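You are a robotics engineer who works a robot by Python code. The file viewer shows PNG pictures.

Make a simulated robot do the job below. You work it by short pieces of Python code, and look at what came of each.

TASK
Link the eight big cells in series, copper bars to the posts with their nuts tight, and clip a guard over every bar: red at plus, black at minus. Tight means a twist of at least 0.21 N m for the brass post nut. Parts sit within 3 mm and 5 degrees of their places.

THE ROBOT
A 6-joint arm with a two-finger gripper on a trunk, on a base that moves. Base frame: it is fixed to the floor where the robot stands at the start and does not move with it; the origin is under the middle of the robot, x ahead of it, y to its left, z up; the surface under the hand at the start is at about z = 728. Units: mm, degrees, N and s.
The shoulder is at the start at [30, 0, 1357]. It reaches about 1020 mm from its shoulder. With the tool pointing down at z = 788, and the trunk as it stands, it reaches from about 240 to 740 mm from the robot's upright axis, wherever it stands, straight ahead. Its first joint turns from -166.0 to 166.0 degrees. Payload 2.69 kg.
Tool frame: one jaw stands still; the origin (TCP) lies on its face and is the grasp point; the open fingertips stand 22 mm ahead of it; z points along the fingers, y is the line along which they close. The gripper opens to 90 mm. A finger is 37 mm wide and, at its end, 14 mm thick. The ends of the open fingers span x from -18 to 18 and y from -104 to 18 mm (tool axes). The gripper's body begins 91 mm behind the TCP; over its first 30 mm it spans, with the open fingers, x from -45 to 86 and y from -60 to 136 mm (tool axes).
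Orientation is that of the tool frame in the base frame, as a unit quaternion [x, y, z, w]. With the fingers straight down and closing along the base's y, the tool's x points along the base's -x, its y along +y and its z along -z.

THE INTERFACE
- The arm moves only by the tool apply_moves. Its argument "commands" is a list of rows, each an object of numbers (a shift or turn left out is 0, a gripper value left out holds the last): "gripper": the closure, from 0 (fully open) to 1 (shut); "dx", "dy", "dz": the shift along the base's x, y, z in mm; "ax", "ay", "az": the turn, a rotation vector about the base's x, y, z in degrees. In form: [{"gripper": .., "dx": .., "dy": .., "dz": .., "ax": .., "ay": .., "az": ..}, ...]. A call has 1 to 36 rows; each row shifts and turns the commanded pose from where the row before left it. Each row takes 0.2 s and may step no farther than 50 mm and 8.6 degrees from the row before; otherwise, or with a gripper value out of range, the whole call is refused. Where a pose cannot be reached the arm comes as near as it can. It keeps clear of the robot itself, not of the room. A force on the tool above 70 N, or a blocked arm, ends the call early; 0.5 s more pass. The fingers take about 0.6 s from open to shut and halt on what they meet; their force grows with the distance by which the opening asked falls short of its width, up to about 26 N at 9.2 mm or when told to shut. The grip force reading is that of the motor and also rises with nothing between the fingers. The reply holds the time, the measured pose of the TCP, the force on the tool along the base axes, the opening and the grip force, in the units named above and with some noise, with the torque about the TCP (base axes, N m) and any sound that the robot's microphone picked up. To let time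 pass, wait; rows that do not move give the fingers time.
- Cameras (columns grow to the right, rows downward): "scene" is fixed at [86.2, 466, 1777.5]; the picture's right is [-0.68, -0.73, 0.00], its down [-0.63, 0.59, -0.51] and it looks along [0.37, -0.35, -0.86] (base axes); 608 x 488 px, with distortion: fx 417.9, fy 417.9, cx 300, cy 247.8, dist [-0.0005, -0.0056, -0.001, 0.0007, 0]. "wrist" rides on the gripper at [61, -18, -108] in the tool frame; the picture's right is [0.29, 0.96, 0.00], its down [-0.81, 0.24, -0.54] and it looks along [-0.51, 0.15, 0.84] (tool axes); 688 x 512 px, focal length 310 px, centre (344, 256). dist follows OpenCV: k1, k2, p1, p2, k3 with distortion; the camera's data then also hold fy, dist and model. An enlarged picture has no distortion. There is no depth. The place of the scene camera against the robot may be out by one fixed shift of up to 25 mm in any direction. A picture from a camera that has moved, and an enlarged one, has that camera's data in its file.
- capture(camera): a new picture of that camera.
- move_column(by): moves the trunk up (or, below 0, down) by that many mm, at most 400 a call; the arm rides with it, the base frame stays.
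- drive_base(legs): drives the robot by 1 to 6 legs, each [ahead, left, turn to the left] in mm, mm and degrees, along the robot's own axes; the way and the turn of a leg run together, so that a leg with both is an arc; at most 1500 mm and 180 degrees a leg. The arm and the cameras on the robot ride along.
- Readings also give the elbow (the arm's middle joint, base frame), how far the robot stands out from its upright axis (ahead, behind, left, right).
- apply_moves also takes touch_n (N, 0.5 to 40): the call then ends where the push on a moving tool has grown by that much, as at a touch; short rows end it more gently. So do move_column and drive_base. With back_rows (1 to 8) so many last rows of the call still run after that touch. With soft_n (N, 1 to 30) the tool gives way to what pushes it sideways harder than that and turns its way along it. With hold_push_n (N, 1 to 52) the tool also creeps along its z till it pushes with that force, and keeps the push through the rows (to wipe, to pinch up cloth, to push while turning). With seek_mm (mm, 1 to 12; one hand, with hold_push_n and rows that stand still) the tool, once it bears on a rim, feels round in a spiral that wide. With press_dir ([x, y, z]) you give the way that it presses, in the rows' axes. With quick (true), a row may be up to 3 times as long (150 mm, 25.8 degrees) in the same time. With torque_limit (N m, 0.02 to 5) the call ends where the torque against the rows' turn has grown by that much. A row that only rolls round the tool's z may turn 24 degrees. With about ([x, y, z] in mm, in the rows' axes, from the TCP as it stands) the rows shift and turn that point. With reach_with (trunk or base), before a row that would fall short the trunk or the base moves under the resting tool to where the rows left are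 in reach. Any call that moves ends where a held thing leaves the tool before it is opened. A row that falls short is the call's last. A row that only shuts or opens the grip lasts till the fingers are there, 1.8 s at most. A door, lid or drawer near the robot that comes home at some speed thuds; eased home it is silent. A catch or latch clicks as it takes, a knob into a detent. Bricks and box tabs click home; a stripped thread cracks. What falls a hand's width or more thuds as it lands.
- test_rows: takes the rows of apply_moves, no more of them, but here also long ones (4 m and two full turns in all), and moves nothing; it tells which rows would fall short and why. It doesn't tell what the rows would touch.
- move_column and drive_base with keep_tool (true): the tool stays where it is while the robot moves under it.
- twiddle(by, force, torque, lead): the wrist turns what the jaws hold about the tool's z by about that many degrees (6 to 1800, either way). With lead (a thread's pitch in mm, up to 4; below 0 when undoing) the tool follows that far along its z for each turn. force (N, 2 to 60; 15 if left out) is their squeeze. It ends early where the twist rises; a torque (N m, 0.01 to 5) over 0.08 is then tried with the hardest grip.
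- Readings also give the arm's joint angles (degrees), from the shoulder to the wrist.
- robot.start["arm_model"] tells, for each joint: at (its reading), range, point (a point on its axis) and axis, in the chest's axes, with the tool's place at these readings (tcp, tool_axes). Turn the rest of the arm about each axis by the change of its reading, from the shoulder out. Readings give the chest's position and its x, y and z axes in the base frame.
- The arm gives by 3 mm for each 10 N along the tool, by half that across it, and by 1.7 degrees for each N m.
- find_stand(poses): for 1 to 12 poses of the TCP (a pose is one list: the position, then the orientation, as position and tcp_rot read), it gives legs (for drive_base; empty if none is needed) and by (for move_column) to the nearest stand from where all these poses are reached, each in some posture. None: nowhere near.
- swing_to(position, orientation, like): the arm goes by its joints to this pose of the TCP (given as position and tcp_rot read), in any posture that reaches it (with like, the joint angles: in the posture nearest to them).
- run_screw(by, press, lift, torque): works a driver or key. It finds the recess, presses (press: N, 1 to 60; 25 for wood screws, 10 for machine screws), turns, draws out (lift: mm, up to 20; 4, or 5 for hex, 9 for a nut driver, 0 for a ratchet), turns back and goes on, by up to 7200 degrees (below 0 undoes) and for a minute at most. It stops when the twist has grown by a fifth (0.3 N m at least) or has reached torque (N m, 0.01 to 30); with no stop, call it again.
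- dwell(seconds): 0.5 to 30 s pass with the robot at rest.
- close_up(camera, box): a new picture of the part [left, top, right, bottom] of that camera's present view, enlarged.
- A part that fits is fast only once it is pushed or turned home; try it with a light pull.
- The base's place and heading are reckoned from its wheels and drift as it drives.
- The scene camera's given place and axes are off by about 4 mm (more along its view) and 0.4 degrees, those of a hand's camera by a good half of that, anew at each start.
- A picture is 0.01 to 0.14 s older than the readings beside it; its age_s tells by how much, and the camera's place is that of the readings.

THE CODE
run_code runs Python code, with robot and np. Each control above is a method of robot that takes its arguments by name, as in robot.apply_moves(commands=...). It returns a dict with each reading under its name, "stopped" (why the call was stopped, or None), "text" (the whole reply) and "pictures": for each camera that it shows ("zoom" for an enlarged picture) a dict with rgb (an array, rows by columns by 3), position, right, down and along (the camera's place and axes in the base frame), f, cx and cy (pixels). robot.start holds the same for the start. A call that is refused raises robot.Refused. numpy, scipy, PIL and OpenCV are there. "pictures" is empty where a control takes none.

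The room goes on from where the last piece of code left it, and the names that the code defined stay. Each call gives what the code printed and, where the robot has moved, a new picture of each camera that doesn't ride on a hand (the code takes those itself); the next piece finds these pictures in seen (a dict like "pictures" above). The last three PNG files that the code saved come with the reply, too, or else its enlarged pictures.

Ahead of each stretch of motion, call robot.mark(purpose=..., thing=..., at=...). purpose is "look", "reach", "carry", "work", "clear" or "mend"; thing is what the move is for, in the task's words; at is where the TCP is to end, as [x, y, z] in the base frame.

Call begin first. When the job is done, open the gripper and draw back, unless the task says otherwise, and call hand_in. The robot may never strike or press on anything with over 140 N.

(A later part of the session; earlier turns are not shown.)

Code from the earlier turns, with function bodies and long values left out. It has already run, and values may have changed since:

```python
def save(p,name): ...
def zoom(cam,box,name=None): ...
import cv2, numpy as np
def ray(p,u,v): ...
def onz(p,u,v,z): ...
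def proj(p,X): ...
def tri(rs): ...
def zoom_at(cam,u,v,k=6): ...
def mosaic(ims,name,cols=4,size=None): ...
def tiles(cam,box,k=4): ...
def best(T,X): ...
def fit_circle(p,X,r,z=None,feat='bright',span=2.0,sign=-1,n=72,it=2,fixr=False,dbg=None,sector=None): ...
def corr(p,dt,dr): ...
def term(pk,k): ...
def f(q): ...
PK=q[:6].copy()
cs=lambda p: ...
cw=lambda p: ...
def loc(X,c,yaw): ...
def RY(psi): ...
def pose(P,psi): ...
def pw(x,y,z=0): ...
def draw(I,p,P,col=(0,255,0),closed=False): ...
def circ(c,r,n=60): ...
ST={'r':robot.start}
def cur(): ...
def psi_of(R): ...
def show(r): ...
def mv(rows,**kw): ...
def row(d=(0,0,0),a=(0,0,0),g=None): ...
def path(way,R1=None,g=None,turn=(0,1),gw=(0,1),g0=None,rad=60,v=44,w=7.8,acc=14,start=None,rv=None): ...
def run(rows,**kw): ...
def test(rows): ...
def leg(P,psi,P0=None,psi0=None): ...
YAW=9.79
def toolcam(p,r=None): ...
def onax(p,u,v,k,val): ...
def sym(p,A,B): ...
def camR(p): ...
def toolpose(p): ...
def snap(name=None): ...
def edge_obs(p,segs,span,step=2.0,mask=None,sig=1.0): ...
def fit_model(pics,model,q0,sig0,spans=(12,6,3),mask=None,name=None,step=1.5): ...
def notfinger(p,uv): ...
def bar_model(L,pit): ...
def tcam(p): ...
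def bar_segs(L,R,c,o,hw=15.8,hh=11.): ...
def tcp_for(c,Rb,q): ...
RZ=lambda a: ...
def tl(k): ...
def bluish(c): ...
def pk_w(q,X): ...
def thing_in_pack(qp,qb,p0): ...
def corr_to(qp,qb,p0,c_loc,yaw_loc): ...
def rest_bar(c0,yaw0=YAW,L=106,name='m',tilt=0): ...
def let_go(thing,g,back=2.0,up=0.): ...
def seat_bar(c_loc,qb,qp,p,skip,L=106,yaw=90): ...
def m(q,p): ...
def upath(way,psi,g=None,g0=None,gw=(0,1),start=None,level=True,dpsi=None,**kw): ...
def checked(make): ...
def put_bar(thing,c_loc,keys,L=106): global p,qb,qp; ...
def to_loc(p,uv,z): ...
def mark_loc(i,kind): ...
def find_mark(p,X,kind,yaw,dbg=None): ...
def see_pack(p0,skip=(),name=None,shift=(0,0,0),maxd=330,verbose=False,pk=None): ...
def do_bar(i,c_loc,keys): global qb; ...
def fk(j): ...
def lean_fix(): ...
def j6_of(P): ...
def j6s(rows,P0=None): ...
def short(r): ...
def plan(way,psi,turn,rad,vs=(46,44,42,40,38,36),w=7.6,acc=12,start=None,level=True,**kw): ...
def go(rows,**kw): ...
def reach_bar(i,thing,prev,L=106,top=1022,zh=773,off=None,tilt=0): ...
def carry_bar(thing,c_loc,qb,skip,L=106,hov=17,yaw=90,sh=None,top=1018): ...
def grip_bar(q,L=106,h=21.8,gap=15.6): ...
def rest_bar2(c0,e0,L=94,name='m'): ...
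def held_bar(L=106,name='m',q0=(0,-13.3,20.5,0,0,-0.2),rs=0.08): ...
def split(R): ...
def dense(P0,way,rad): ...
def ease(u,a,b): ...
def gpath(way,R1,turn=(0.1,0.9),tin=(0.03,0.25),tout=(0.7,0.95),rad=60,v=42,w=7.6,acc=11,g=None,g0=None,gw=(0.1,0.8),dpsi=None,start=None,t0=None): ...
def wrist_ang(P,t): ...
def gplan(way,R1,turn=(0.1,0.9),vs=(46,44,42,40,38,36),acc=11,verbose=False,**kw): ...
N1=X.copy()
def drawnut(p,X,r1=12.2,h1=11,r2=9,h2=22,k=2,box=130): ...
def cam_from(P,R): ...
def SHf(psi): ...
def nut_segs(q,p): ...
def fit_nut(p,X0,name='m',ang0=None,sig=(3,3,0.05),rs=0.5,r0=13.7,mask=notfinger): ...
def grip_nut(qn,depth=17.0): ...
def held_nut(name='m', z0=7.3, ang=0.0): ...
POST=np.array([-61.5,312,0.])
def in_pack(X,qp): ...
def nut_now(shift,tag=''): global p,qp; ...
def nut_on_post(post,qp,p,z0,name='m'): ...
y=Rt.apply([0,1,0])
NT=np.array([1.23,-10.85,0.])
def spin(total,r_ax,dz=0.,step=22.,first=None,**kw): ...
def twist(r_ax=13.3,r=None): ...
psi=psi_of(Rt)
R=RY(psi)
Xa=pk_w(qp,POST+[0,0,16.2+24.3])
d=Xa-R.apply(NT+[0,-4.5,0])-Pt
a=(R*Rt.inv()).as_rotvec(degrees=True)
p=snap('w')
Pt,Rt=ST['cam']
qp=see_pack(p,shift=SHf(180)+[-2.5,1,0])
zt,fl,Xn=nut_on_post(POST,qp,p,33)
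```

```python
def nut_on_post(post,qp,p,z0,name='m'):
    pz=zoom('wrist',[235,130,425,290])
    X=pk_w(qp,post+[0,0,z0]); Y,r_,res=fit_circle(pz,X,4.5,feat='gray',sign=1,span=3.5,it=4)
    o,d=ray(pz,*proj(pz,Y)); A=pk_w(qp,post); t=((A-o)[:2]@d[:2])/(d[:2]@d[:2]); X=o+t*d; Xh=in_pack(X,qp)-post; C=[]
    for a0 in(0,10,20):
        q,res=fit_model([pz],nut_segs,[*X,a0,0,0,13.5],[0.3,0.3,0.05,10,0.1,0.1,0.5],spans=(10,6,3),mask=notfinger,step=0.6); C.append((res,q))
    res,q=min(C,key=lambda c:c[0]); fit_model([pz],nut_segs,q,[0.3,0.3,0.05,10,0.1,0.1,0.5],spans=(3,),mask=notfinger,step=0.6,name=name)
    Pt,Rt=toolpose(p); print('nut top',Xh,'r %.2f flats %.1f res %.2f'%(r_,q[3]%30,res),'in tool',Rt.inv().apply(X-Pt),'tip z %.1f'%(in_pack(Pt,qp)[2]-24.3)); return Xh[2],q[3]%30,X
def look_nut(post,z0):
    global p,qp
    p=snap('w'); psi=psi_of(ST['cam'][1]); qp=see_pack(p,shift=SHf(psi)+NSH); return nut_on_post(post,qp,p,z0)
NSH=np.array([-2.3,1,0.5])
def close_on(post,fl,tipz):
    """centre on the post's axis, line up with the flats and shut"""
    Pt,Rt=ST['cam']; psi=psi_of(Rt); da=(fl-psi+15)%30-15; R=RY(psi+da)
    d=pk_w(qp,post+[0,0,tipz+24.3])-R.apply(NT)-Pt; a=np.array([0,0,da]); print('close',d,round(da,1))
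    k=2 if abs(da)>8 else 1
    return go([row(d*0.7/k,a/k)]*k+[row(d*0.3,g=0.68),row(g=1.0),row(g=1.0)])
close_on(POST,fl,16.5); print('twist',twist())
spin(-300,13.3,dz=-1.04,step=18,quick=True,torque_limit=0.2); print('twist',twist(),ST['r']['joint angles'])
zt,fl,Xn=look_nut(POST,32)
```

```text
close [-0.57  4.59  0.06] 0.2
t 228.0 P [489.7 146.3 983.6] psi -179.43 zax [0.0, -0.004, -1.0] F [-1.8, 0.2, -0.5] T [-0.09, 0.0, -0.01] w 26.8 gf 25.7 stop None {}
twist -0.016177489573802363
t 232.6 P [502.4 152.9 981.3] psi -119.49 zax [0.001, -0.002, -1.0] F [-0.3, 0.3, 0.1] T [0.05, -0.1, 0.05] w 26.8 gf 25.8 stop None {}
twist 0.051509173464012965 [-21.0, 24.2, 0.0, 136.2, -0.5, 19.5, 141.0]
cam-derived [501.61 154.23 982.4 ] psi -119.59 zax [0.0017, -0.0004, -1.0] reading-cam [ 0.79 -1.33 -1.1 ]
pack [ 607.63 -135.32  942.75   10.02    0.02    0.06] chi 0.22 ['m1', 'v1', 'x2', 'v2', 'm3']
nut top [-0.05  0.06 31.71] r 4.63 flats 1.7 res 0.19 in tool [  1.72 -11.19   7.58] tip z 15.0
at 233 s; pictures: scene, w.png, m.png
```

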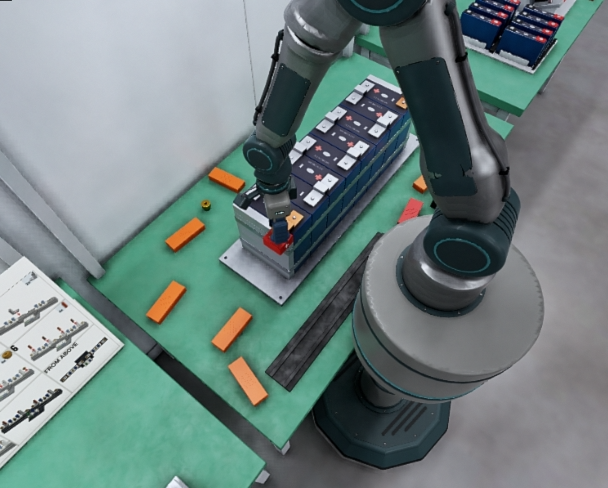

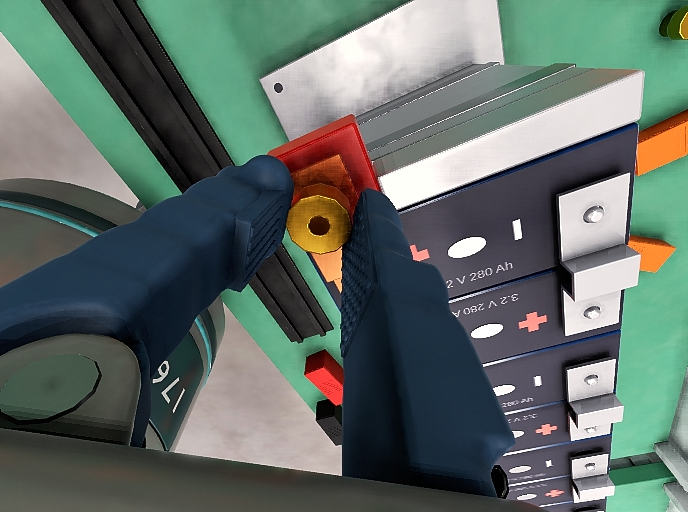

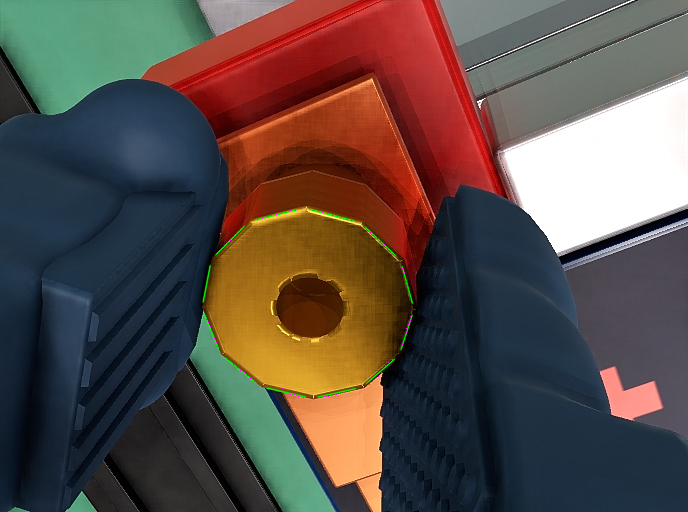

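```python
def open_back(total,dz=0.,r0=13.3):
    P,R=cur(); y=R.apply([0,1,0])*[1,1,0]
    go([row(g=0.6),row(4.3*y+[0,0,dz])]); r=spin(total,r0+4.4,step=20,quick=True); assert not r['stopped'] and not short(r),r['text']
open_back(300,dz=1.2); zt,fl,Xn=look_nut(POST,31.7)
close_on(POST,fl,16.0); print('twist',twist())
spin(-300,13.3,dz=-0.9,step=18,quick=True,torque_limit=0.2); print('twist',twist(),ST['r']['joint angles'])
zt,fl,Xn=look_nut(POST,30.7)
```

```text
t 234.5 P [505.9 151.1 983.3] psi -119.59 zax [0.0, -0.004, -1.0] F [-0.3, -0.1, -0.1] T [-0.03, 0.0, 0.01] w 35.9 gf 0.0 stop None {}
t 238.1 P [490.4 144.1 982.4] psi -179.54 zax [0.0, -0.006, -1.0] F [-0.8, 0.2, -0.9] T [0.01, -0.01, 0.01] w 35.9 gf 0.1 stop None {}
cam-derived [489.46 142.95 982.68] psi -179.53 zax [0.0019, -0.0051, -1.0] reading-cam [ 0.94  1.15 -0.28]
pack [ 605.75 -139.05  942.44    9.92   -0.02   -0.06] chi 0.14 ['x1', 'v1', 'm2', 'v2']
nut top [ 0.01 -0.02 32.45] r 4.46 flats 1.5 res 0.23 in tool [  2.09 -14.79   8.06] tip z 16.3
close [ 1.01  3.91 -0.28] 1.0
t 239.5 P [492.3 148.2 983.4] psi -178.28 zax [0.006, -0.004, -1.0] F [-1.2, 2.8, 0.4] T [-0.1, -0.03, -0.04] w 25.9 gf 25.8 stop None {}
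twist -0.04810551308388604
t 243.5 P [503.  154.4 982.4] psi -119.23 zax [0.001, 0.005, -1.0] F [-3.2, 5.6, -0.1] T [0.01, -0.05, -0.03] w 25.2 gf 25.6 stop None {}
twist 0.014211730103425933 [-20.7, 24.3, 0.0, 136.2, 1.3, 19.2, 138.6]
cam-derived [502.61 154.5  981.47] psi -119.33 zax [0.0046, 0.0092, -0.9999] reading-cam [ 0.39 -0.1   0.93]
pack [ 608.1  -136.81  942.86    9.91   -0.      0.02] chi 0.16 ['m1', 'v1', 'x2', 'v2', 'm3']
nut top [-0.01  0.02 30.7 ] r 4.61 flats 7.4 res 0.40 in tool [  0.36 -10.36   7.83] tip z 14.2
at 244 s; pictures: scene, w.png, m.png
```

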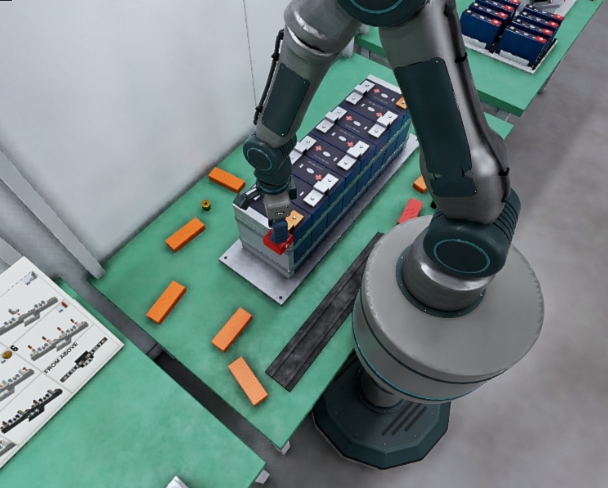

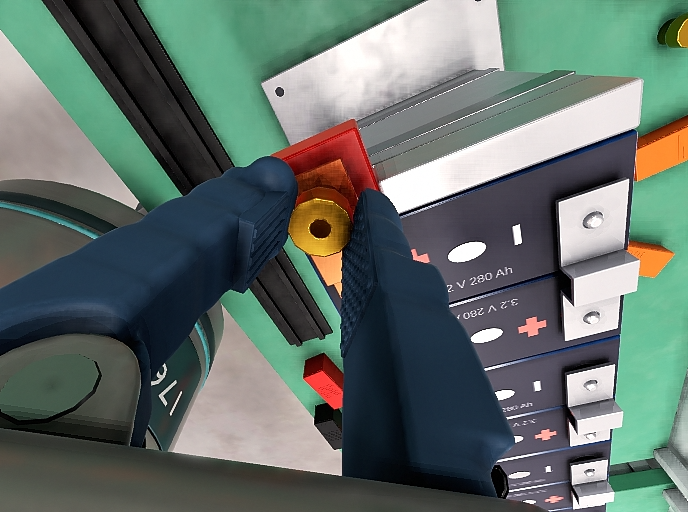

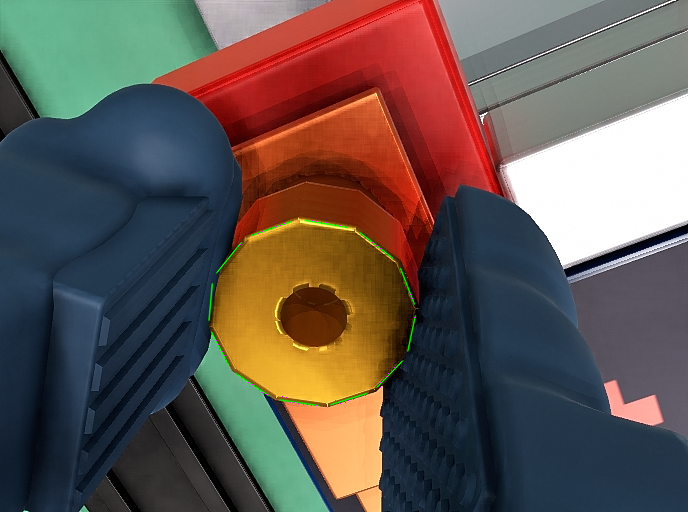

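```python
open_back(209,dz=1.8); zt,fl,Xn=look_nut(POST,30.7)
def close_on(post,fl,tipz,lim=None):
    Pt,Rt=ST['cam']; psi=psi_of(Rt); da=(fl-psi+15)%30-15
    if lim is not None: da=float(np.clip(da,*lim))
    R=RY(psi+da); d=pk_w(qp,post+[0,0,tipz+24.3])-R.apply(NT)-Pt; a=np.array([0,0,da]); print('close',d,round(da,1))
    k=2 if abs(da)>8 else 1
    return go([row(d*[0.6,0.6,1]/k,a/k)]*k+[row(d*[0.4,0.4,0],g=0.68),row(g=1.0),row(g=1.0)])
close_on(POST,fl,13.0,lim=(-15,2)); print('twist',twist())
spin(-158,13.3,dz=-0.5,step=14,quick=True,torque_limit=0.15); print('twist',twist(),ST['r']['joint angles'])
zt,fl,Xn=look_nut(POST,30.2)
```

```text
t 245.9 P [507.8 151.  981.2] psi -118.66 zax [-0.001, 0.006, -1.0] F [0.1, 0.0, 0.8] T [0.01, 0.01, -0.01] w 35.9 gf 0.1 stop None {}
t 248.8 P [474.4 160.5 981.3] psi 90.40 zax [-0.001, 0.007, -1.0] F [-0.8, 0.0, 1.4] T [-0.02, -0.01, -0.01] w 35.9 gf 0.1 stop None {}
cam-derived [473.94 158.75 983.61] psi 90.33 zax [-0.0029, 0.0042, -1.0] reading-cam [ 0.46  1.75 -2.31]
pack [ 601.83 -137.83  942.86    9.8    -0.      0.  ] chi 0.02 ['x1', 'v1']
nut top [-0.43  0.04 31.02] r 4.70 flats 7.5 res 0.17 in tool [ -0.26 -13.8    9.67] tip z 16.4
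close [ 3.31  1.19 -3.43] 2.0
t 250.1 P [477.7 161.5 978.8] psi 92.51 zax [-0.006, -0.0, -1.0] F [0.8, 1.5, 0.7] T [0.04, 0.06, 0.01] w 26.2 gf 26.6 stop None {}
twist -0.01375136353605875
t 253.9 P [502.9 164.5 977.5] psi -65.66 zax [0.0, 0.004, -1.0] F [4.0, -6.4, 0.4] T [-0.02, -0.06, 0.14] w 26.2 gf 26.5 stop None {}
twist 0.040520505158755174 [-22.6, 25.0, 0.0, 135.4, 0.5, 19.3, 87.7]
cam-derived [504.07 164.1  979.68] psi -65.68 zax [0.0004, 0.0071, -1.0] reading-cam [-1.17  0.4  -2.18]
pack [ 606.89 -135.23  943.17    9.75   -0.08    0.03] chi 0.24 ['x1', 'm2', 'v2', 'x3', 'm3', 'v3']
nut top [-0.05 -0.02 30.64] r 4.89 flats 27.9 res 0.16 in tool [  2.28 -10.74   5.74] tip z 12.1
at 254 s; pictures: scene, w.png, m.png
```

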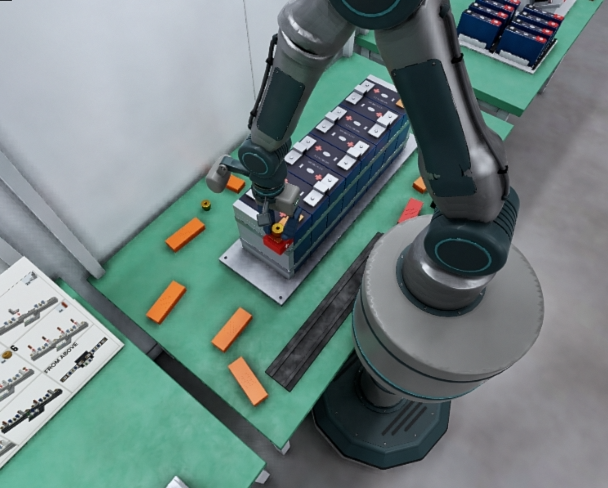

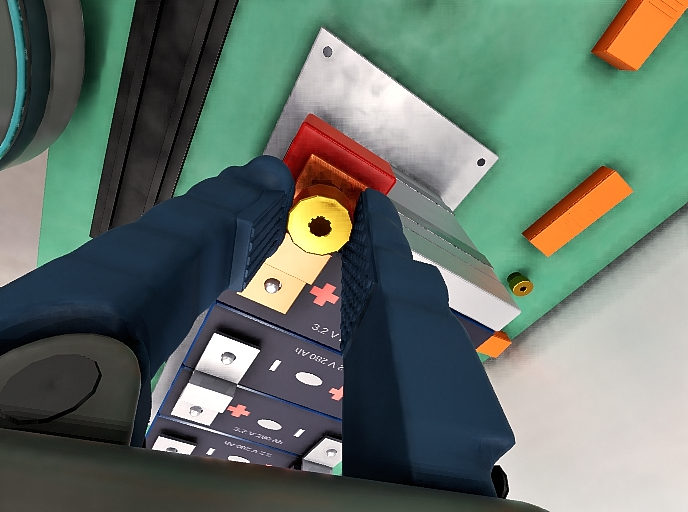

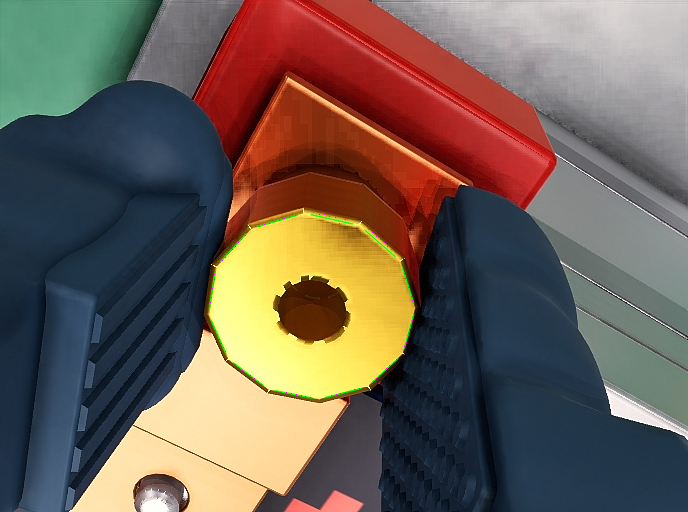

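```python
def stroke(post,back,fwd,z0,tip=12.8,lim=(-15,2),tl_=0.18,step=8.4,quick=False):
    open_back(back,dz=0.6); zt,fl,Xn=look_nut(post,z0)
    close_on(post,fl,tip,lim=lim); print('twist',twist())
    kw=dict(quick=True) if quick else {}
    r=spin(-fwd,13.3,dz=-1.25*fwd/360,step=step,torque_limit=tl_,**kw); print('twist',twist(),r['joint angles'],r['stopped'])
    return look_nut(post,z0-0.5)
zt,fl,Xn=stroke(POST,156,156,30.3,step=12,quick=True)
```

```text
t 255.8 P [507.7 169.1 980.9] psi -65.66 zax [-0.001, 0.003, -1.0] F [0.4, 0.4, -0.1] T [0.0, -0.01, 0.02] w 36.3 gf 0.0 stop None {}
t 258.1 P [472.4 161.1 980.7] psi 90.65 zax [-0.001, 0.004, -1.0] F [0.2, -0.7, 1.1] T [-0.02, 0.04, -0.01] w 36.3 gf 0.0 stop None {}
cam-derived [472.85 161.04 980.86] psi 90.46 zax [-0.0006, 0.0008, -1.0] reading-cam [-0.45  0.06 -0.16]
pack [ 602.09 -137.62  942.77    9.79    0.     -0.  ] chi 0.02 ['x1']
nut top [ 0.1  -0.01 30.18] r 4.72 flats 28.0 res 0.20 in tool [  1.79 -15.67   7.9 ] tip z 13.8
close [ 4.78 -0.06 -0.99] -2.5
t 259.9 P [478.1 162.8 978.2] psi 87.73 zax [-0.007, 0.002, -1.0] F [0.9, 0.5, -1.0] T [0.05, 0.11, 0.03] w 25.8 gf 25.8 stop None {}
twist 0.03242492982122841
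t 263.5 P [503.2 164.6 978.5] psi -67.98 zax [-0.002, 0.004, -1.0] F [1.4, -4.2, -1.1] T [0.05, -0.05, 0.09] w 25.1 gf 25.9 stop None {}
twist 0.031233369289816126 [-22.5, 25.1, 0.0, 135.5, 0.6, 19.3, 89.8] None
cam-derived [501.93 163.61 978.44] psi -68.06 zax [-0.0014, 0.0062, -1.0] reading-cam [1.27 0.99 0.06]
pack [ 605.19 -135.65  942.68    9.75   -0.11    0.03] chi 0.25 ['x1', 'm2', 'v2', 'x3', 'm3', 'v3']
nut top [-0.01 -0.01 29.9 ] r 4.73 flats 1.9 res 0.55 in tool [  1.74 -10.37   5.84] tip z 11.4
at 263 s; pictures: scene, w.png, m.png
```

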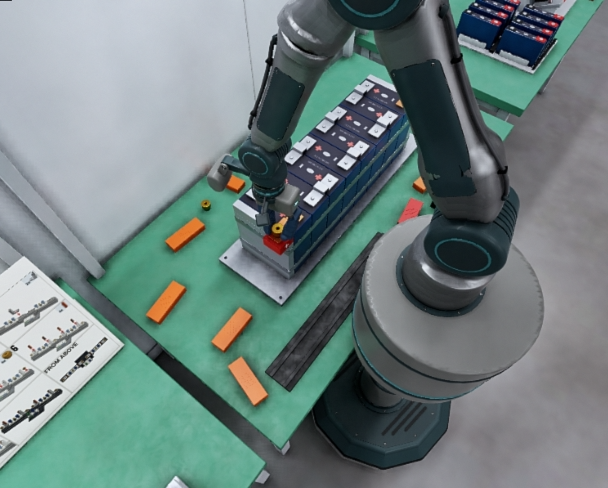

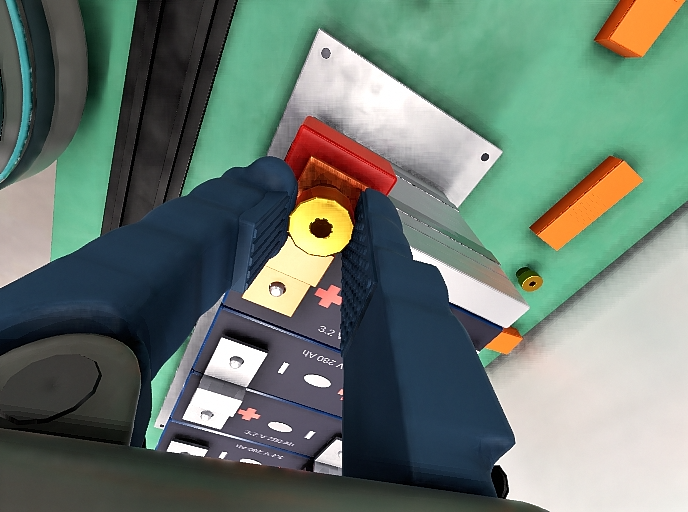

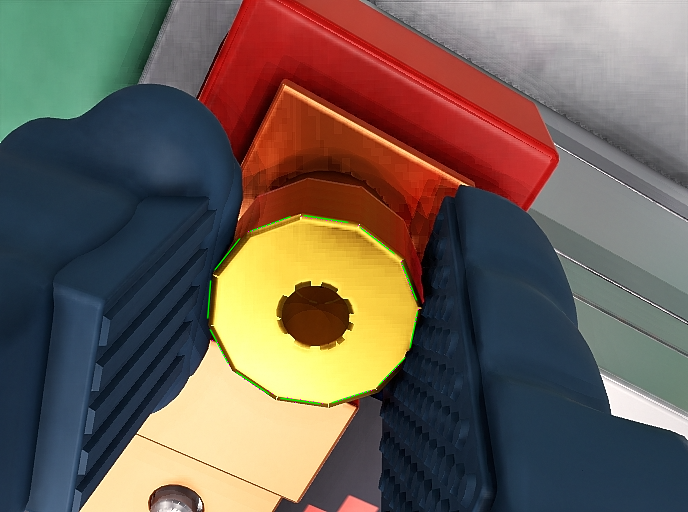

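```python
zt,fl,Xn=stroke(POST,158,158,29.7,tl_=0.2)
print(ST['r']['text'])
```

```text
t 265.2 P [507.1 167.7 981.3] psi -68.08 zax [-0.002, 0.004, -1.0] F [0.3, 0.0, 0.6] T [-0.02, -0.03, 0.05] w 36.1 gf 0.1 stop None {}
t 268.1 P [473.7 160.2 981.1] psi 89.84 zax [0.001, 0.001, -1.0] F [-0.3, 0.7, -0.2] T [0.02, -0.01, 0.01] w 36.1 gf 0.0 stop None {}
cam-derived [474.08 160.11 980.68] psi 89.75 zax [-0.0017, -0.0025, -1.0] reading-cam [-0.38  0.09  0.42]
pack [ 602.69 -137.72  943.05    9.75   -0.      0.01] chi 0.05 ['x1', 'v1']
nut top [-0.27  0.04 29.56] r 4.71 flats 29.0 res 0.19 in tool [  0.69 -14.88   7.98] tip z 13.3
close [ 4.3   0.64 -0.46] -0.7
t 269.3 P [477.4 162.  979.2] psi 89.51 zax [-0.006, -0.003, -1.0] F [1.8, -1.1, 0.6] T [0.01, 0.12, 0.02] w 26.8 gf 25.5 stop None {}
twist 0.024418957946477336
t 275.2 P [503.5 164.6 978.5] psi -68.91 zax [0.005, -0.003, -1.0] F [4.4, -5.6, -0.2] T [-0.01, -0.03, 0.13] w 26.8 gf 26.4 stop None {}
twist 0.039449304628417864 [-22.8, 25.0, 0.0, 135.4, -0.7, 19.3, 92.2] None
cam-derived [502.32 164.27 977.83] psi -68.86 zax [0.0031, -0.0002, -1.0] reading-cam [1.18 0.33 0.67]
pack [ 605.73 -134.81  941.91    9.96   -0.11   -0.02] chi 0.27 ['x1', 'm2', 'v2', 'x3', 'm3', 'v3']
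nut top [ 0.27  0.06 29.54] r 4.85 flats 20.8 res 0.23 in tool [  1.79 -11.04   6.59] tip z 11.8
t: 275.2
position: [503.5, 164.6, 978.5]
tcp_rot: [0.566, 0.825, 0.0, 0.003]
wrist_force: [4.4, -5.6, -0.2]
wrist_torque: [-0.01, -0.03, 0.13]
grip_width: 26.8
gripper_force: 26.4
joint angles: [-22.8, 25.0, 0.0, 135.4, -0.7, 19.3, 92.2]
elbow: [348.6, 104.7, 1556.7]
joints allow a turn about the tool's z of: [80.0, -260.0]
trunk travel left (down, up): [-276.0, 264.0]
robot x, y, heading: [128.6, 20.5, -0.2]
stands out: [527.0, 270.0, 270.0, 270.0]
chest position: [132.5, 22.0, 1206.1]
chest axes: [[1.0, -0.0009, -0.0029], [0.0009, 1.0, 0.0], [0.0029, 0.0, 1.0]]
at 275 s; pictures: scene, w.png, m.png
```

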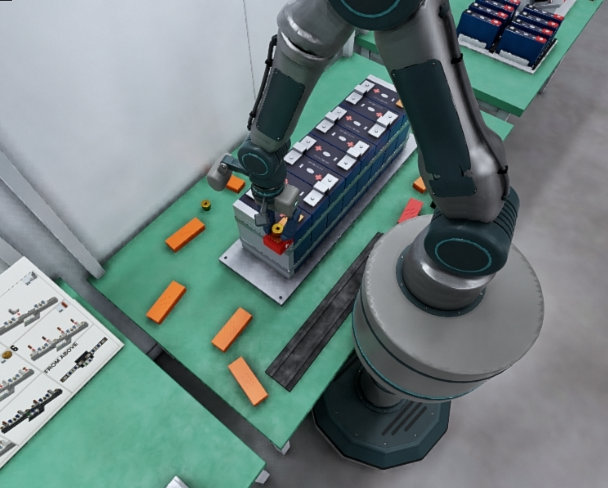

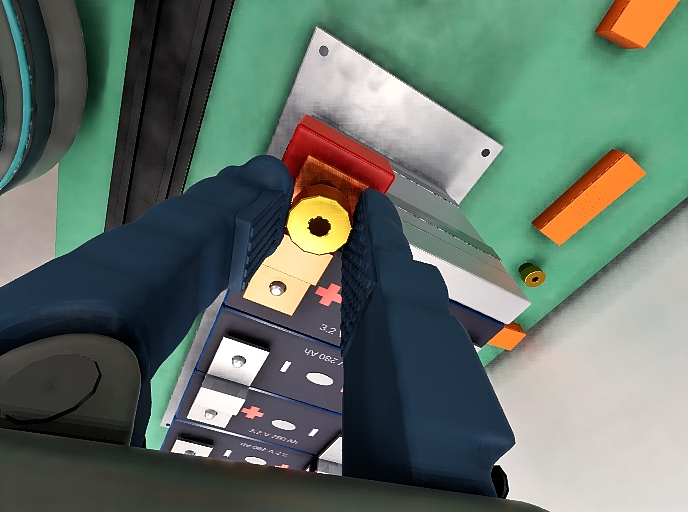

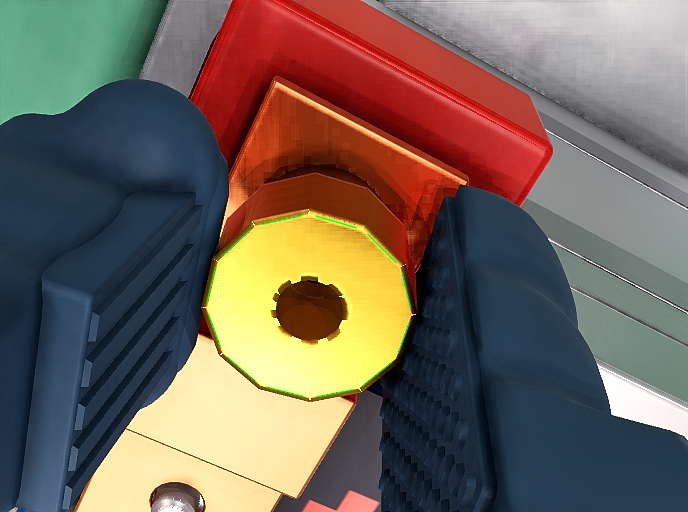

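```python
zt,fl,Xn=stroke(POST,154,155,29.2,tl_=0.22,lim=(-15,6))
print(ST['r']['text'])
```

```text
t 277.1 P [506.2 166.6 980.3] psi -68.81 zax [0.001, -0.003, -1.0] F [-0.1, 0.0, 0.3] T [-0.04, 0.01, -0.03] w 36.0 gf 0.1 stop None {}
t 279.2 P [473.6 163.4 979.8] psi 85.54 zax [0.006, -0.0, -1.0] F [0.0, 0.1, -0.4] T [-0.01, 0.01, -0.01] w 36.0 gf 0.0 stop None {}
cam-derived [473.22 162.02 980.63] psi 85.38 zax [0.0032, -0.0021, -1.0] reading-cam [ 0.38  1.38 -0.83]
pack [ 602.08 -137.73  943.03    9.77    0.01    0.01] chi 0.09 ['x1', 'm1', 'v1']
nut top [-0.27  0.06 29.13] r 4.77 flats 20.7 res 0.26 in tool [  1.48 -15.16   8.44] tip z 13.2
close [ 4.79  0.23 -0.42] -4.7
t 280.7 P [477.5 163.6 979.8] psi 80.34 zax [-0.002, -0.001, -1.0] F [0.0, -0.6, 0.5] T [0.07, 0.16, 0.03] w 25.7 gf 25.3 stop None {}
twist 0.03372947686656891
t 285.3 P [502.9 165.2 980.2] psi -74.47 zax [0.004, 0.005, -1.0] F [-1.2, -0.6, 0.4] T [0.06, -0.01, 0.07] w 25.2 gf 25.9 stop None {}
twist 0.06658339610863803 [-22.4, 25.0, 0.0, 135.5, 0.4, 19.1, 96.5] None
cam-derived [501.71 164.55 979.95] psi -74.62 zax [0.0026, 0.0064, -1.0] reading-cam [1.19 0.65 0.25]
pack [ 606.22 -134.54  943.69    9.89   -0.16   -0.07] chi 0.3 ['m2', 'x3', 'm3', 'v3']
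nut top [-0.25 -0.11 28.52] r 4.72 flats 9.6 res 0.22 in tool [  0.26 -10.27   8.27] tip z 12.5
t: 285.3
position: [502.9, 165.2, 980.2]
tcp_rot: [0.605, 0.796, 0.003, 0.0]
wrist_force: [-1.2, -0.6, 0.4]
wrist_torque: [0.06, -0.01, 0.07]
grip_width: 25.2
gripper_force: 25.9
joint angles: [-22.4, 25.0, 0.0, 135.5, 0.4, 19.1, 96.5]
elbow: [349.7, 99.0, 1556.0]
joints allow a turn about the tool's z of: [70.0, -270.0]
trunk travel left (down, up): [-276.0, 264.0]
robot x, y, heading: [128.6, 20.5, -0.1]
stands out: [526.0, 270.0, 270.0, 270.0]
chest position: [131.9, 23.6, 1207.5]
chest axes: [[1.0, -0.0008, -0.0023], [0.0008, 1.0, -0.0007], [0.0023, 0.0007, 1.0]]
at 285 s; pictures: scene, w.png, m.png
```

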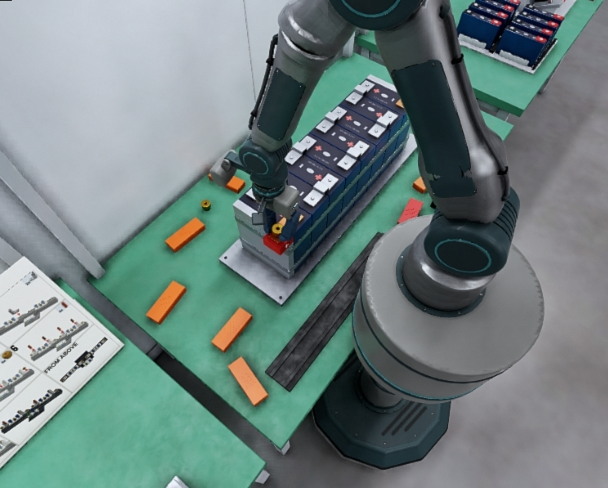

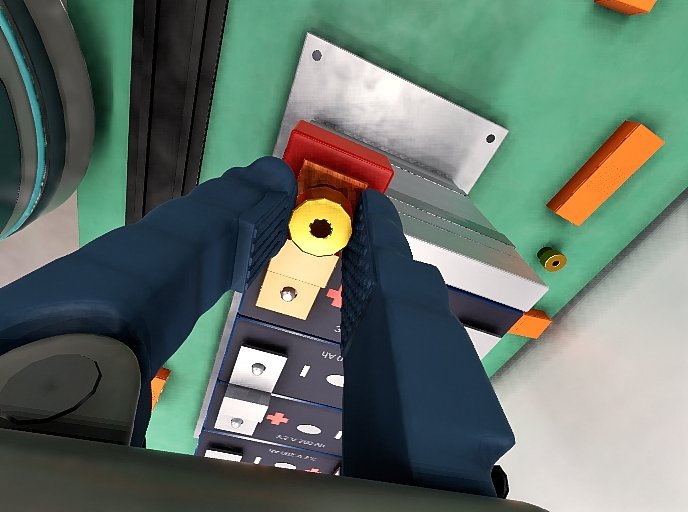

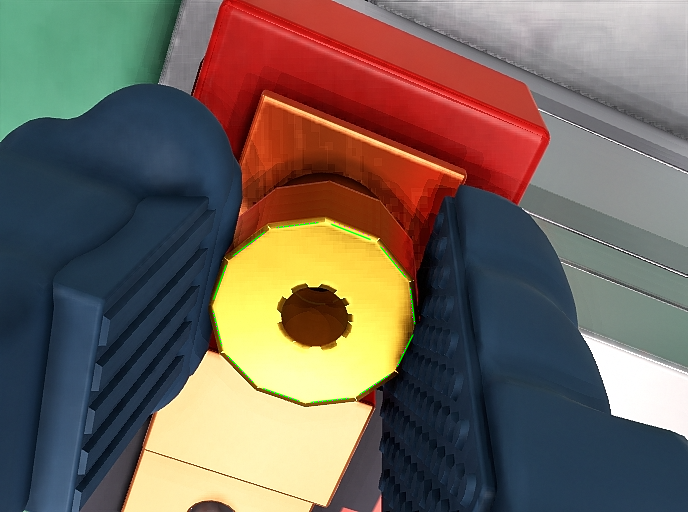

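```python
zt,fl,Xn=stroke(POST,135,130,28.7,tl_=0.26,lim=(0,0),step=6,tip=12.3)
print(ST['r']['text'])
```

```text
t 286.4 P [508.  165.2 980.6] psi -74.47 zax [0.001, 0.002, -1.0] F [0.3, 0.1, 0.7] T [-0.04, -0.04, -0.03] w 36.0 gf 0.1 stop None {}
t 288.7 P [475.4 168.9 980.7] psi 60.51 zax [0.003, -0.001, -1.0] F [0.5, 0.2, 0.9] T [0.01, -0.03, 0.0] w 36.0 gf 0.1 stop None {}
cam-derived [475.24 169.49 981.44] psi 60.48 zax [0.0014, 0.0003, -1.0] reading-cam [ 0.16 -0.59 -0.74]
pack [ 602.24 -135.67  943.29    9.89    0.01    0.02] chi 0.15 ['x1', 'm1', 'v1']
nut top [-0.04  0.04 28.11] r 4.74 flats 9.5 res 0.27 in tool [  0.96 -15.22   9.93] tip z 13.7
close [ 4.   -1.95 -1.42] 0.0
t 290.0 P [481.3 166.6 978.8] psi 60.57 zax [-0.002, -0.001, -1.0] F [3.3, -2.9, -1.0] T [0.1, 0.11, 0.0] w 25.1 gf 25.3 stop None {}
twist 0.02802809167128895
t 291.4 P [482.8 169.7 978.5] psi 45.18 zax [-0.003, 0.003, -1.0] F [1.7, -2.5, 0.8] T [0.11, 0.01, -0.2] w 25.1 gf 26.4 stop stopped in row 5: the torque grew by the amount asked; the commanded pose is now the measured one {}
twist -0.1923538075225888 [-24.5, 23.8, 0.0, 138.2, 0.7, 17.9, -21.5] stopped in row 5: the torque grew by the amount asked; the commanded pose is now the measured one
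cam-derived [483.03 169.55 980.26] psi 45.18 zax [-0.0046, 0.0018, -1.0] reading-cam [-0.23  0.15 -1.76]
pack [ 603.62 -135.31  943.65    9.97    0.      0.04] chi 0.22 ['x1', 'm1', 'v1']
nut top [-0.    0.02 29.09] r 4.44 flats 22.6 res 0.43 in tool [  1.56 -10.1    7.27] tip z 12.1
t: 291.4
position: [482.8, 169.7, 978.5]
tcp_rot: [-0.384, 0.923, 0.002, -0.001]
wrist_force: [1.7, -2.5, 0.8]
wrist_torque: [0.11, 0.01, -0.2]
grip_width: 25.1
gripper_force: 26.4
joint angles: [-24.5, 23.8, 0.0, 138.2, 0.7, 17.9, -21.5]
elbow: [340.6, 104.5, 1560.5]
joints allow a turn about the tool's z of: [190.0, -150.0]
trunk travel left (down, up): [-276.0, 264.0]
robot x, y, heading: [128.6, 20.6, -0.1]
stands out: [414.0, 270.0, 286.0, 270.0]
chest position: [132.6, 22.4, 1206.7]
chest axes: [[1.0, -0.0008, -0.0025], [0.0008, 1.0, -0.0005], [0.0025, 0.0005, 1.0]]
stopped in row 5: the torque grew by the amount asked; the commanded pose is now the measured one
at 291 s; pictures: scene, w.png, m.png
```

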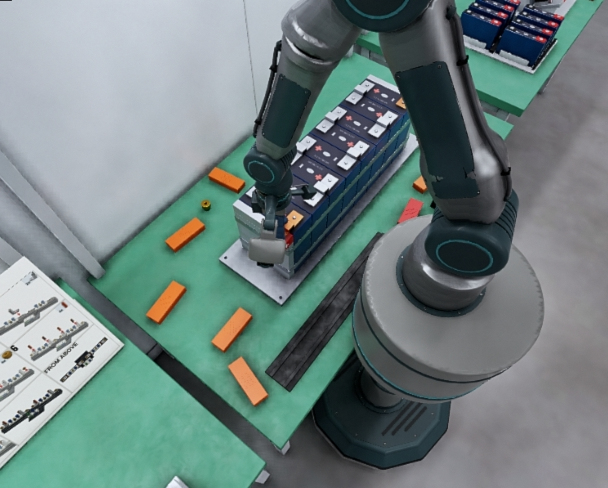

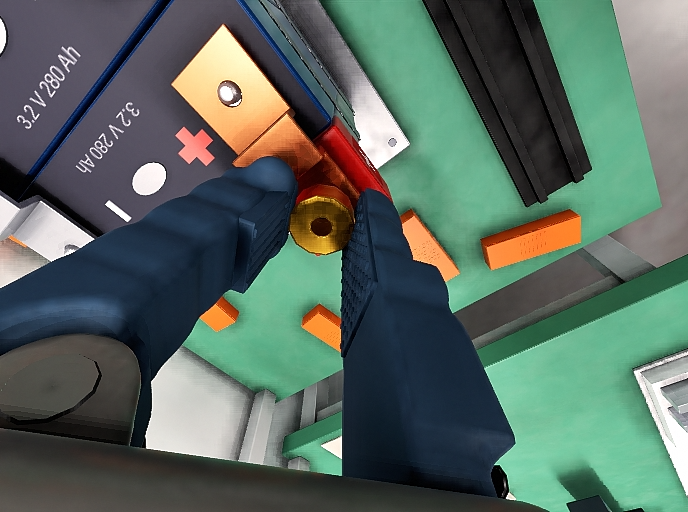

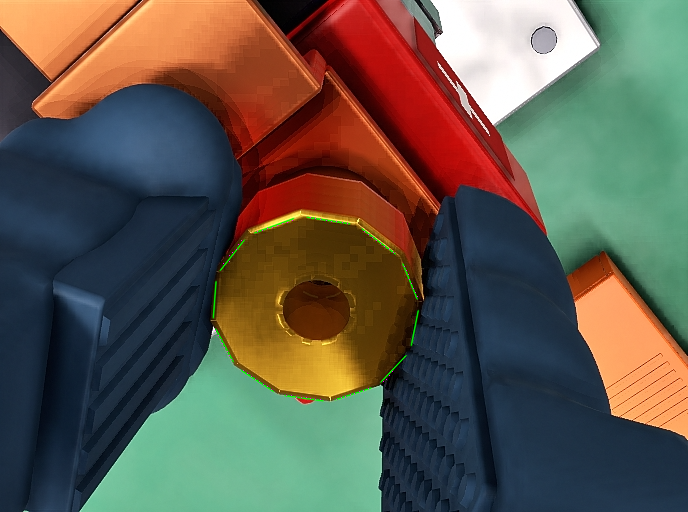

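```python
def nudge(deg,n=2,hold=4):
    P,R=cur(); ab=R.apply([0,-12.7,0]); ab[2]=0
    r=mv([row(a=(0,0,-deg/n))]*n+[row()]*hold,about=[float(x) for x in ab]); tw=twist(12.7); print('twist %.3f'%tw,r.get('mean force')); return tw
tw=nudge(3.0)
```

```text
t 292.6 P [482.9 169.7 978.6] psi 43.18 zax [-0.005, 0.002, -1.0] F [1.5, -1.3, 0.3] T [0.04, 0.04, 0.35] w 25.1 gf 25.8 stop None {}
twist 0.353 [1.98, -2.48, 0.42]
at 293 s; pictures: scene
```

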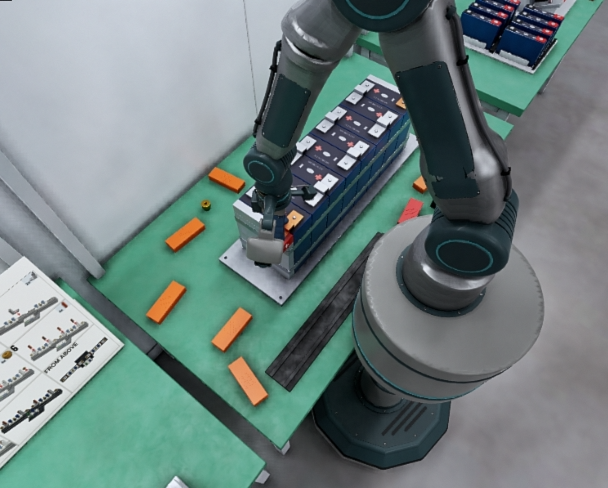

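```python
P0,Rs=cur(); robot.mark(purpose='clear',thing='brass nut for plus',at=[float(P0[0]),float(P0[1]),float(P0[2]+35)])
go([row(g=0.57),row(4.3*Rs.apply([0,1,0])*[1,1,0]+[0,0,2]),row((0,0,12))])
PSN=11.4; Nw=N1+SHf(PSN); tgt=Nw+RY(PSN).apply([0,15.5,0]); tgt[2]=Nw[2]+24.3+9; P0,Rs=cur()
robot.mark(purpose='reach',thing='brass nut for minus',at=[float(tgt[0]),float(tgt[1]),float(Nw[2]+7)])
rows=gplan([P0+[0,0,45],[tgt[0]-15,tgt[1],1020],tgt+[0,0,70],tgt],RY(PSN),turn=(0.1,0.7),tin=(0.05,0.3),rad=(30,110,30),verbose=True)
go(rows); p=snap('w'); print(ST['r']['joint angles'])
u,v=proj(p,Nw); pz=zoom_at('wrist',u,v,3.5); qn=fit_nut(pz,Nw,ang0=11.4)
print(Nw,ST['cam'][1].inv().apply(qn[:3]-ST['cam'][0]))
zoom('scene',[250,205,310,253],'z')
```

```text
t 294.0 P [479.2 173.6 991.8] psi 42.92 zax [-0.005, 0.002, -1.0] F [-0.3, 0.5, -0.3] T [-0.01, 0.03, -0.04] w 37.9 gf 0.0 stop None {}
rows 16 j6 margin 9.0
[[19.7 21.9 26.4 29.8 32.6 35.8 39.4 43.4 47.3 50.2 50.5 48.2 45.9 44.2 42.9 42.3 42. ]
 [ 0.2  0.2  0.2  0.2  0.1  0.   0.   0.   0.   0.   0.   0.   0.   0.   0.   0.   0. ]]
t 297.7 P [824.3 190.1 779. ] psi 11.25 zax [0.002, -0.002, -1.0] F [0.7, 0.0, 0.6] T [-0.02, 0.02, 0.0] w 37.9 gf 0.1 stop None {}
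cam-derived [823.39 189.61 778.4 ] psi 11.05 zax [0.0016, -0.0032, -1.0] reading-cam [0.91 0.49 0.6 ]
[-14.2, 75.1, 0.0, 63.1, -0.4, 41.4, 3.2]
nut [825.02 175.51 745.48  10.95  -0.16   0.03  13.93] flat 10.9 res 0.13 hole [824.98 175.49 745.48] 4.34
[826.59 174.08 745.48] [  1.13 -14.04  32.97]
at 298 s; pictures: scene, w.png, m.png, z.png
```

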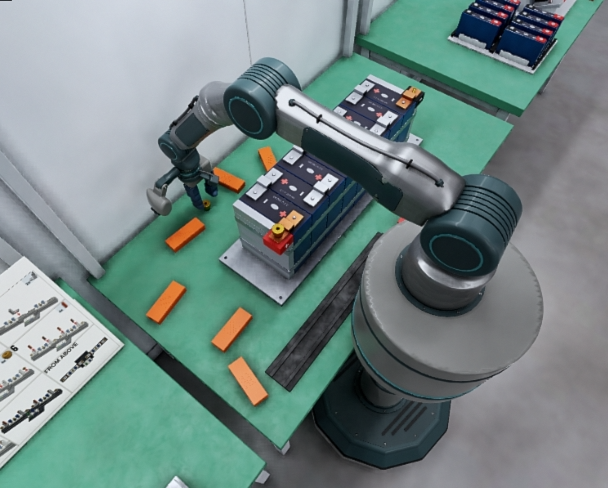

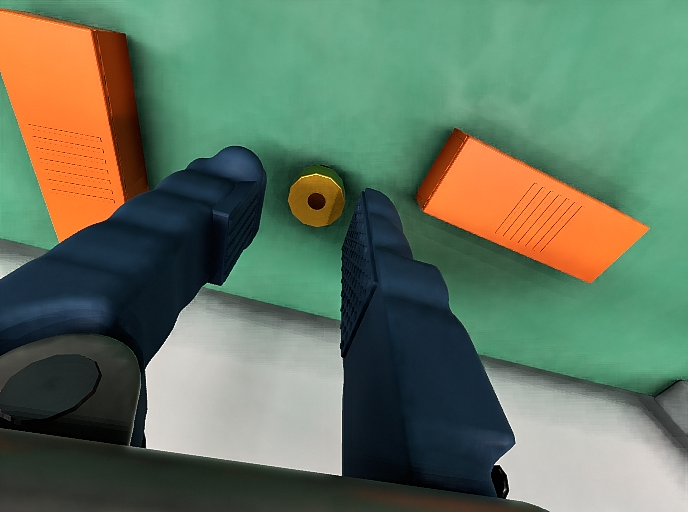

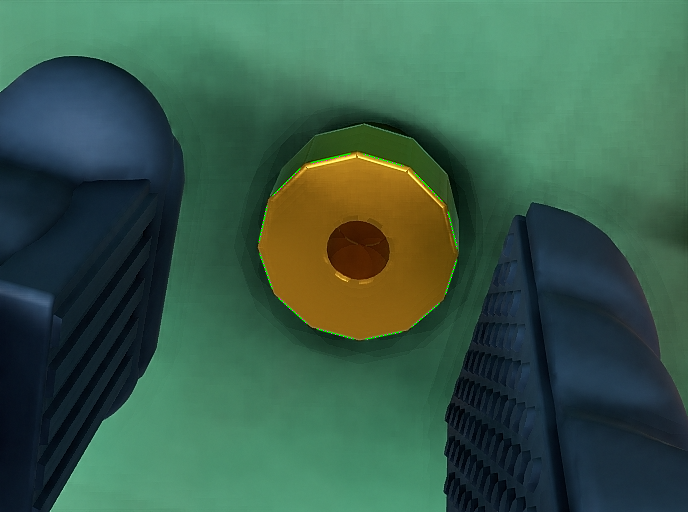

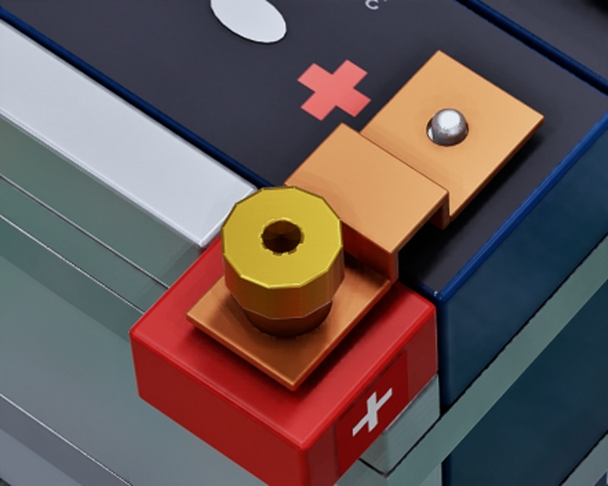

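```python
GV={'o4':[zoom('wrist',[400,100,670,300])],'o3':[zoom('wrist',[0,0,340,260])]}; PN1=p
for uv in[(205,288),(338,322),(480,355),(655,395)]: print('table edge',loc(onz(p,*uv,720)-SHf(11),PK[:3],YAW))
def grip_nut(qn,depth=17.0):
    Pt,Rt=ST['cam']; psi=psi_of(Rt); da=(qn[3]-psi+15)%30-15; R=RY(psi+da); y=R.apply([0,1,0])
    tgt=qn[:3]-R.apply([1.0,-13.4,24.3-depth]); d=tgt-Pt; a=np.array([0,0,da]); print(d,da)
    go([row(d*[0.7,0.7,0.3],a*0.7),row(d*[0.3,0.3,0.42],a*0.3),row(d*[0,0,0.28]),row(-2.2*y,g=0.63),row(g=0.72),row(g=1.0),row(g=1.0)]); return snap('w')
p=grip_nut(qn,17.3); cn,an=held_nut(); Pt,Rt=ST['cam']; print('by height',Pt[2]-qn[2])
assert 24<ST['r']['grip_width']<28
POSTM=np.array([-61.5,-312,0.]); PS0=108.
R=RY(PS0); P=pw(*POSTM)+[0,0,15+8+26]+SHf(PS0)+NSH-R.apply(cn); P0,Rs=cur(); print(P)
robot.mark(purpose='carry',thing='brass nut for minus',at=[float(P[0]),float(P[1]),float(P[2]-14)])
way=[P0+[-8,0,110],pw(190,200,1025-PK[2]),pw(110,-180,1030-PK[2]),[P[0],P[1],1028],P]
rows=gplan(way,R,turn=(0.36,0.93),rad=(70,90,120,22),dpsi=PS0-psi_of(Rs),w=8.0,verbose=True)
go(rows); p=snap('w'); print(ST['r']['joint angles'])
qp=see_pack(p,shift=SHf(PS0)+NSH); qp=see_pack(p,shift=qp[:3]-PK[:3],name='z'); Pt,Rt=ST['cam']; c2,a2=held_nut()
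print('nut bottom',in_pack(Pt+Rt.apply(cn+[0,0,26]),qp))
```

```text
table edge [ 364.93  214.28 -222.27]
table edge [ 366.6   310.12 -222.27]
table edge [ 365.24  428.28 -222.27]
table edge [ 362.46  602.46 -222.27]
[  0.07  -0.76 -25.92] -0.09903488038101926
t 299.5 P [824.4 187.  753.4] psi 11.14 zax [0.004, 0.0, -1.0] F [-0.1, 0.8, 1.1] T [0.02, 0.03, 0.01] w 26.2 gf 24.7 stop None {}
cam-derived [824.34 186.95 753.24] psi 11.18 zax [0.0018, 0.0015, -1.0] reading-cam [0.06 0.05 0.16]
nut [ -2.51 -10.75  -4.99   0.25  -0.06   0.29  13.3 ] flat 0.3 res 0.43 hole [ -1.75 -10.55  -7.3 ] 4.31
nut top in tool [  2.51 -10.75   4.99] turned 0.3
by height 7.767642431773197
[ 584.15 -457.48  996.76]
rows 25 j6 margin 9.0
[[40.4 40.5 41.  41.9 42.7 43.2 43.8 44.8 45.6 46.1 46.3 46.6 47.2 48.1 49.1 50.3 51.3 52.1 52.6 52.7 52.4 52.  52.  51.7 50.  49.1]
 [-0.  -0.  -0.  -0.  -0.  -0.  -0.   0.   0.   0.   0.   0.   0.   0.   0.   0.   0.   0.   0.   0.   0.   0.   0.   0.   0.   0. ]]
t 305.6 P [ 584.  -458.3  997.5] psi 107.98 zax [0.002, -0.001, -1.0] F [0.2, -0.4, -0.4] T [0.03, -0.01, 0.0] w 26.2 gf 24.9 stop None {}
cam-derived [ 583.89 -458.09  997.13] psi 107.86 zax [-0.0025, -0.0031, -1.0] reading-cam [ 0.11 -0.21  0.37]
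[48.4, 47.7, 0.0, 82.6, -0.1, 49.4, -156.3]
pack [ 600.85 -138.12  942.23    9.92   -0.     -0.02] chi 0.15 ['m6', 'x7']
pack [ 600.77 -137.96  942.15    9.96   -0.     -0.  ] chi 0.1 ['m6', 'x7']
nut [ -2.39 -10.53  -6.26   0.27  -0.31   0.01  13.3 ] flat 0.3 res 0.41 hole [ -1.93 -10.42  -7.3 ] 4.61
nut top in tool [  2.39 -10.53   6.26] turned 0.3
nut bottom [ -61.1  -313.48   23.93]
at 306 s; pictures: scene, w.png, z.png, m.png
```

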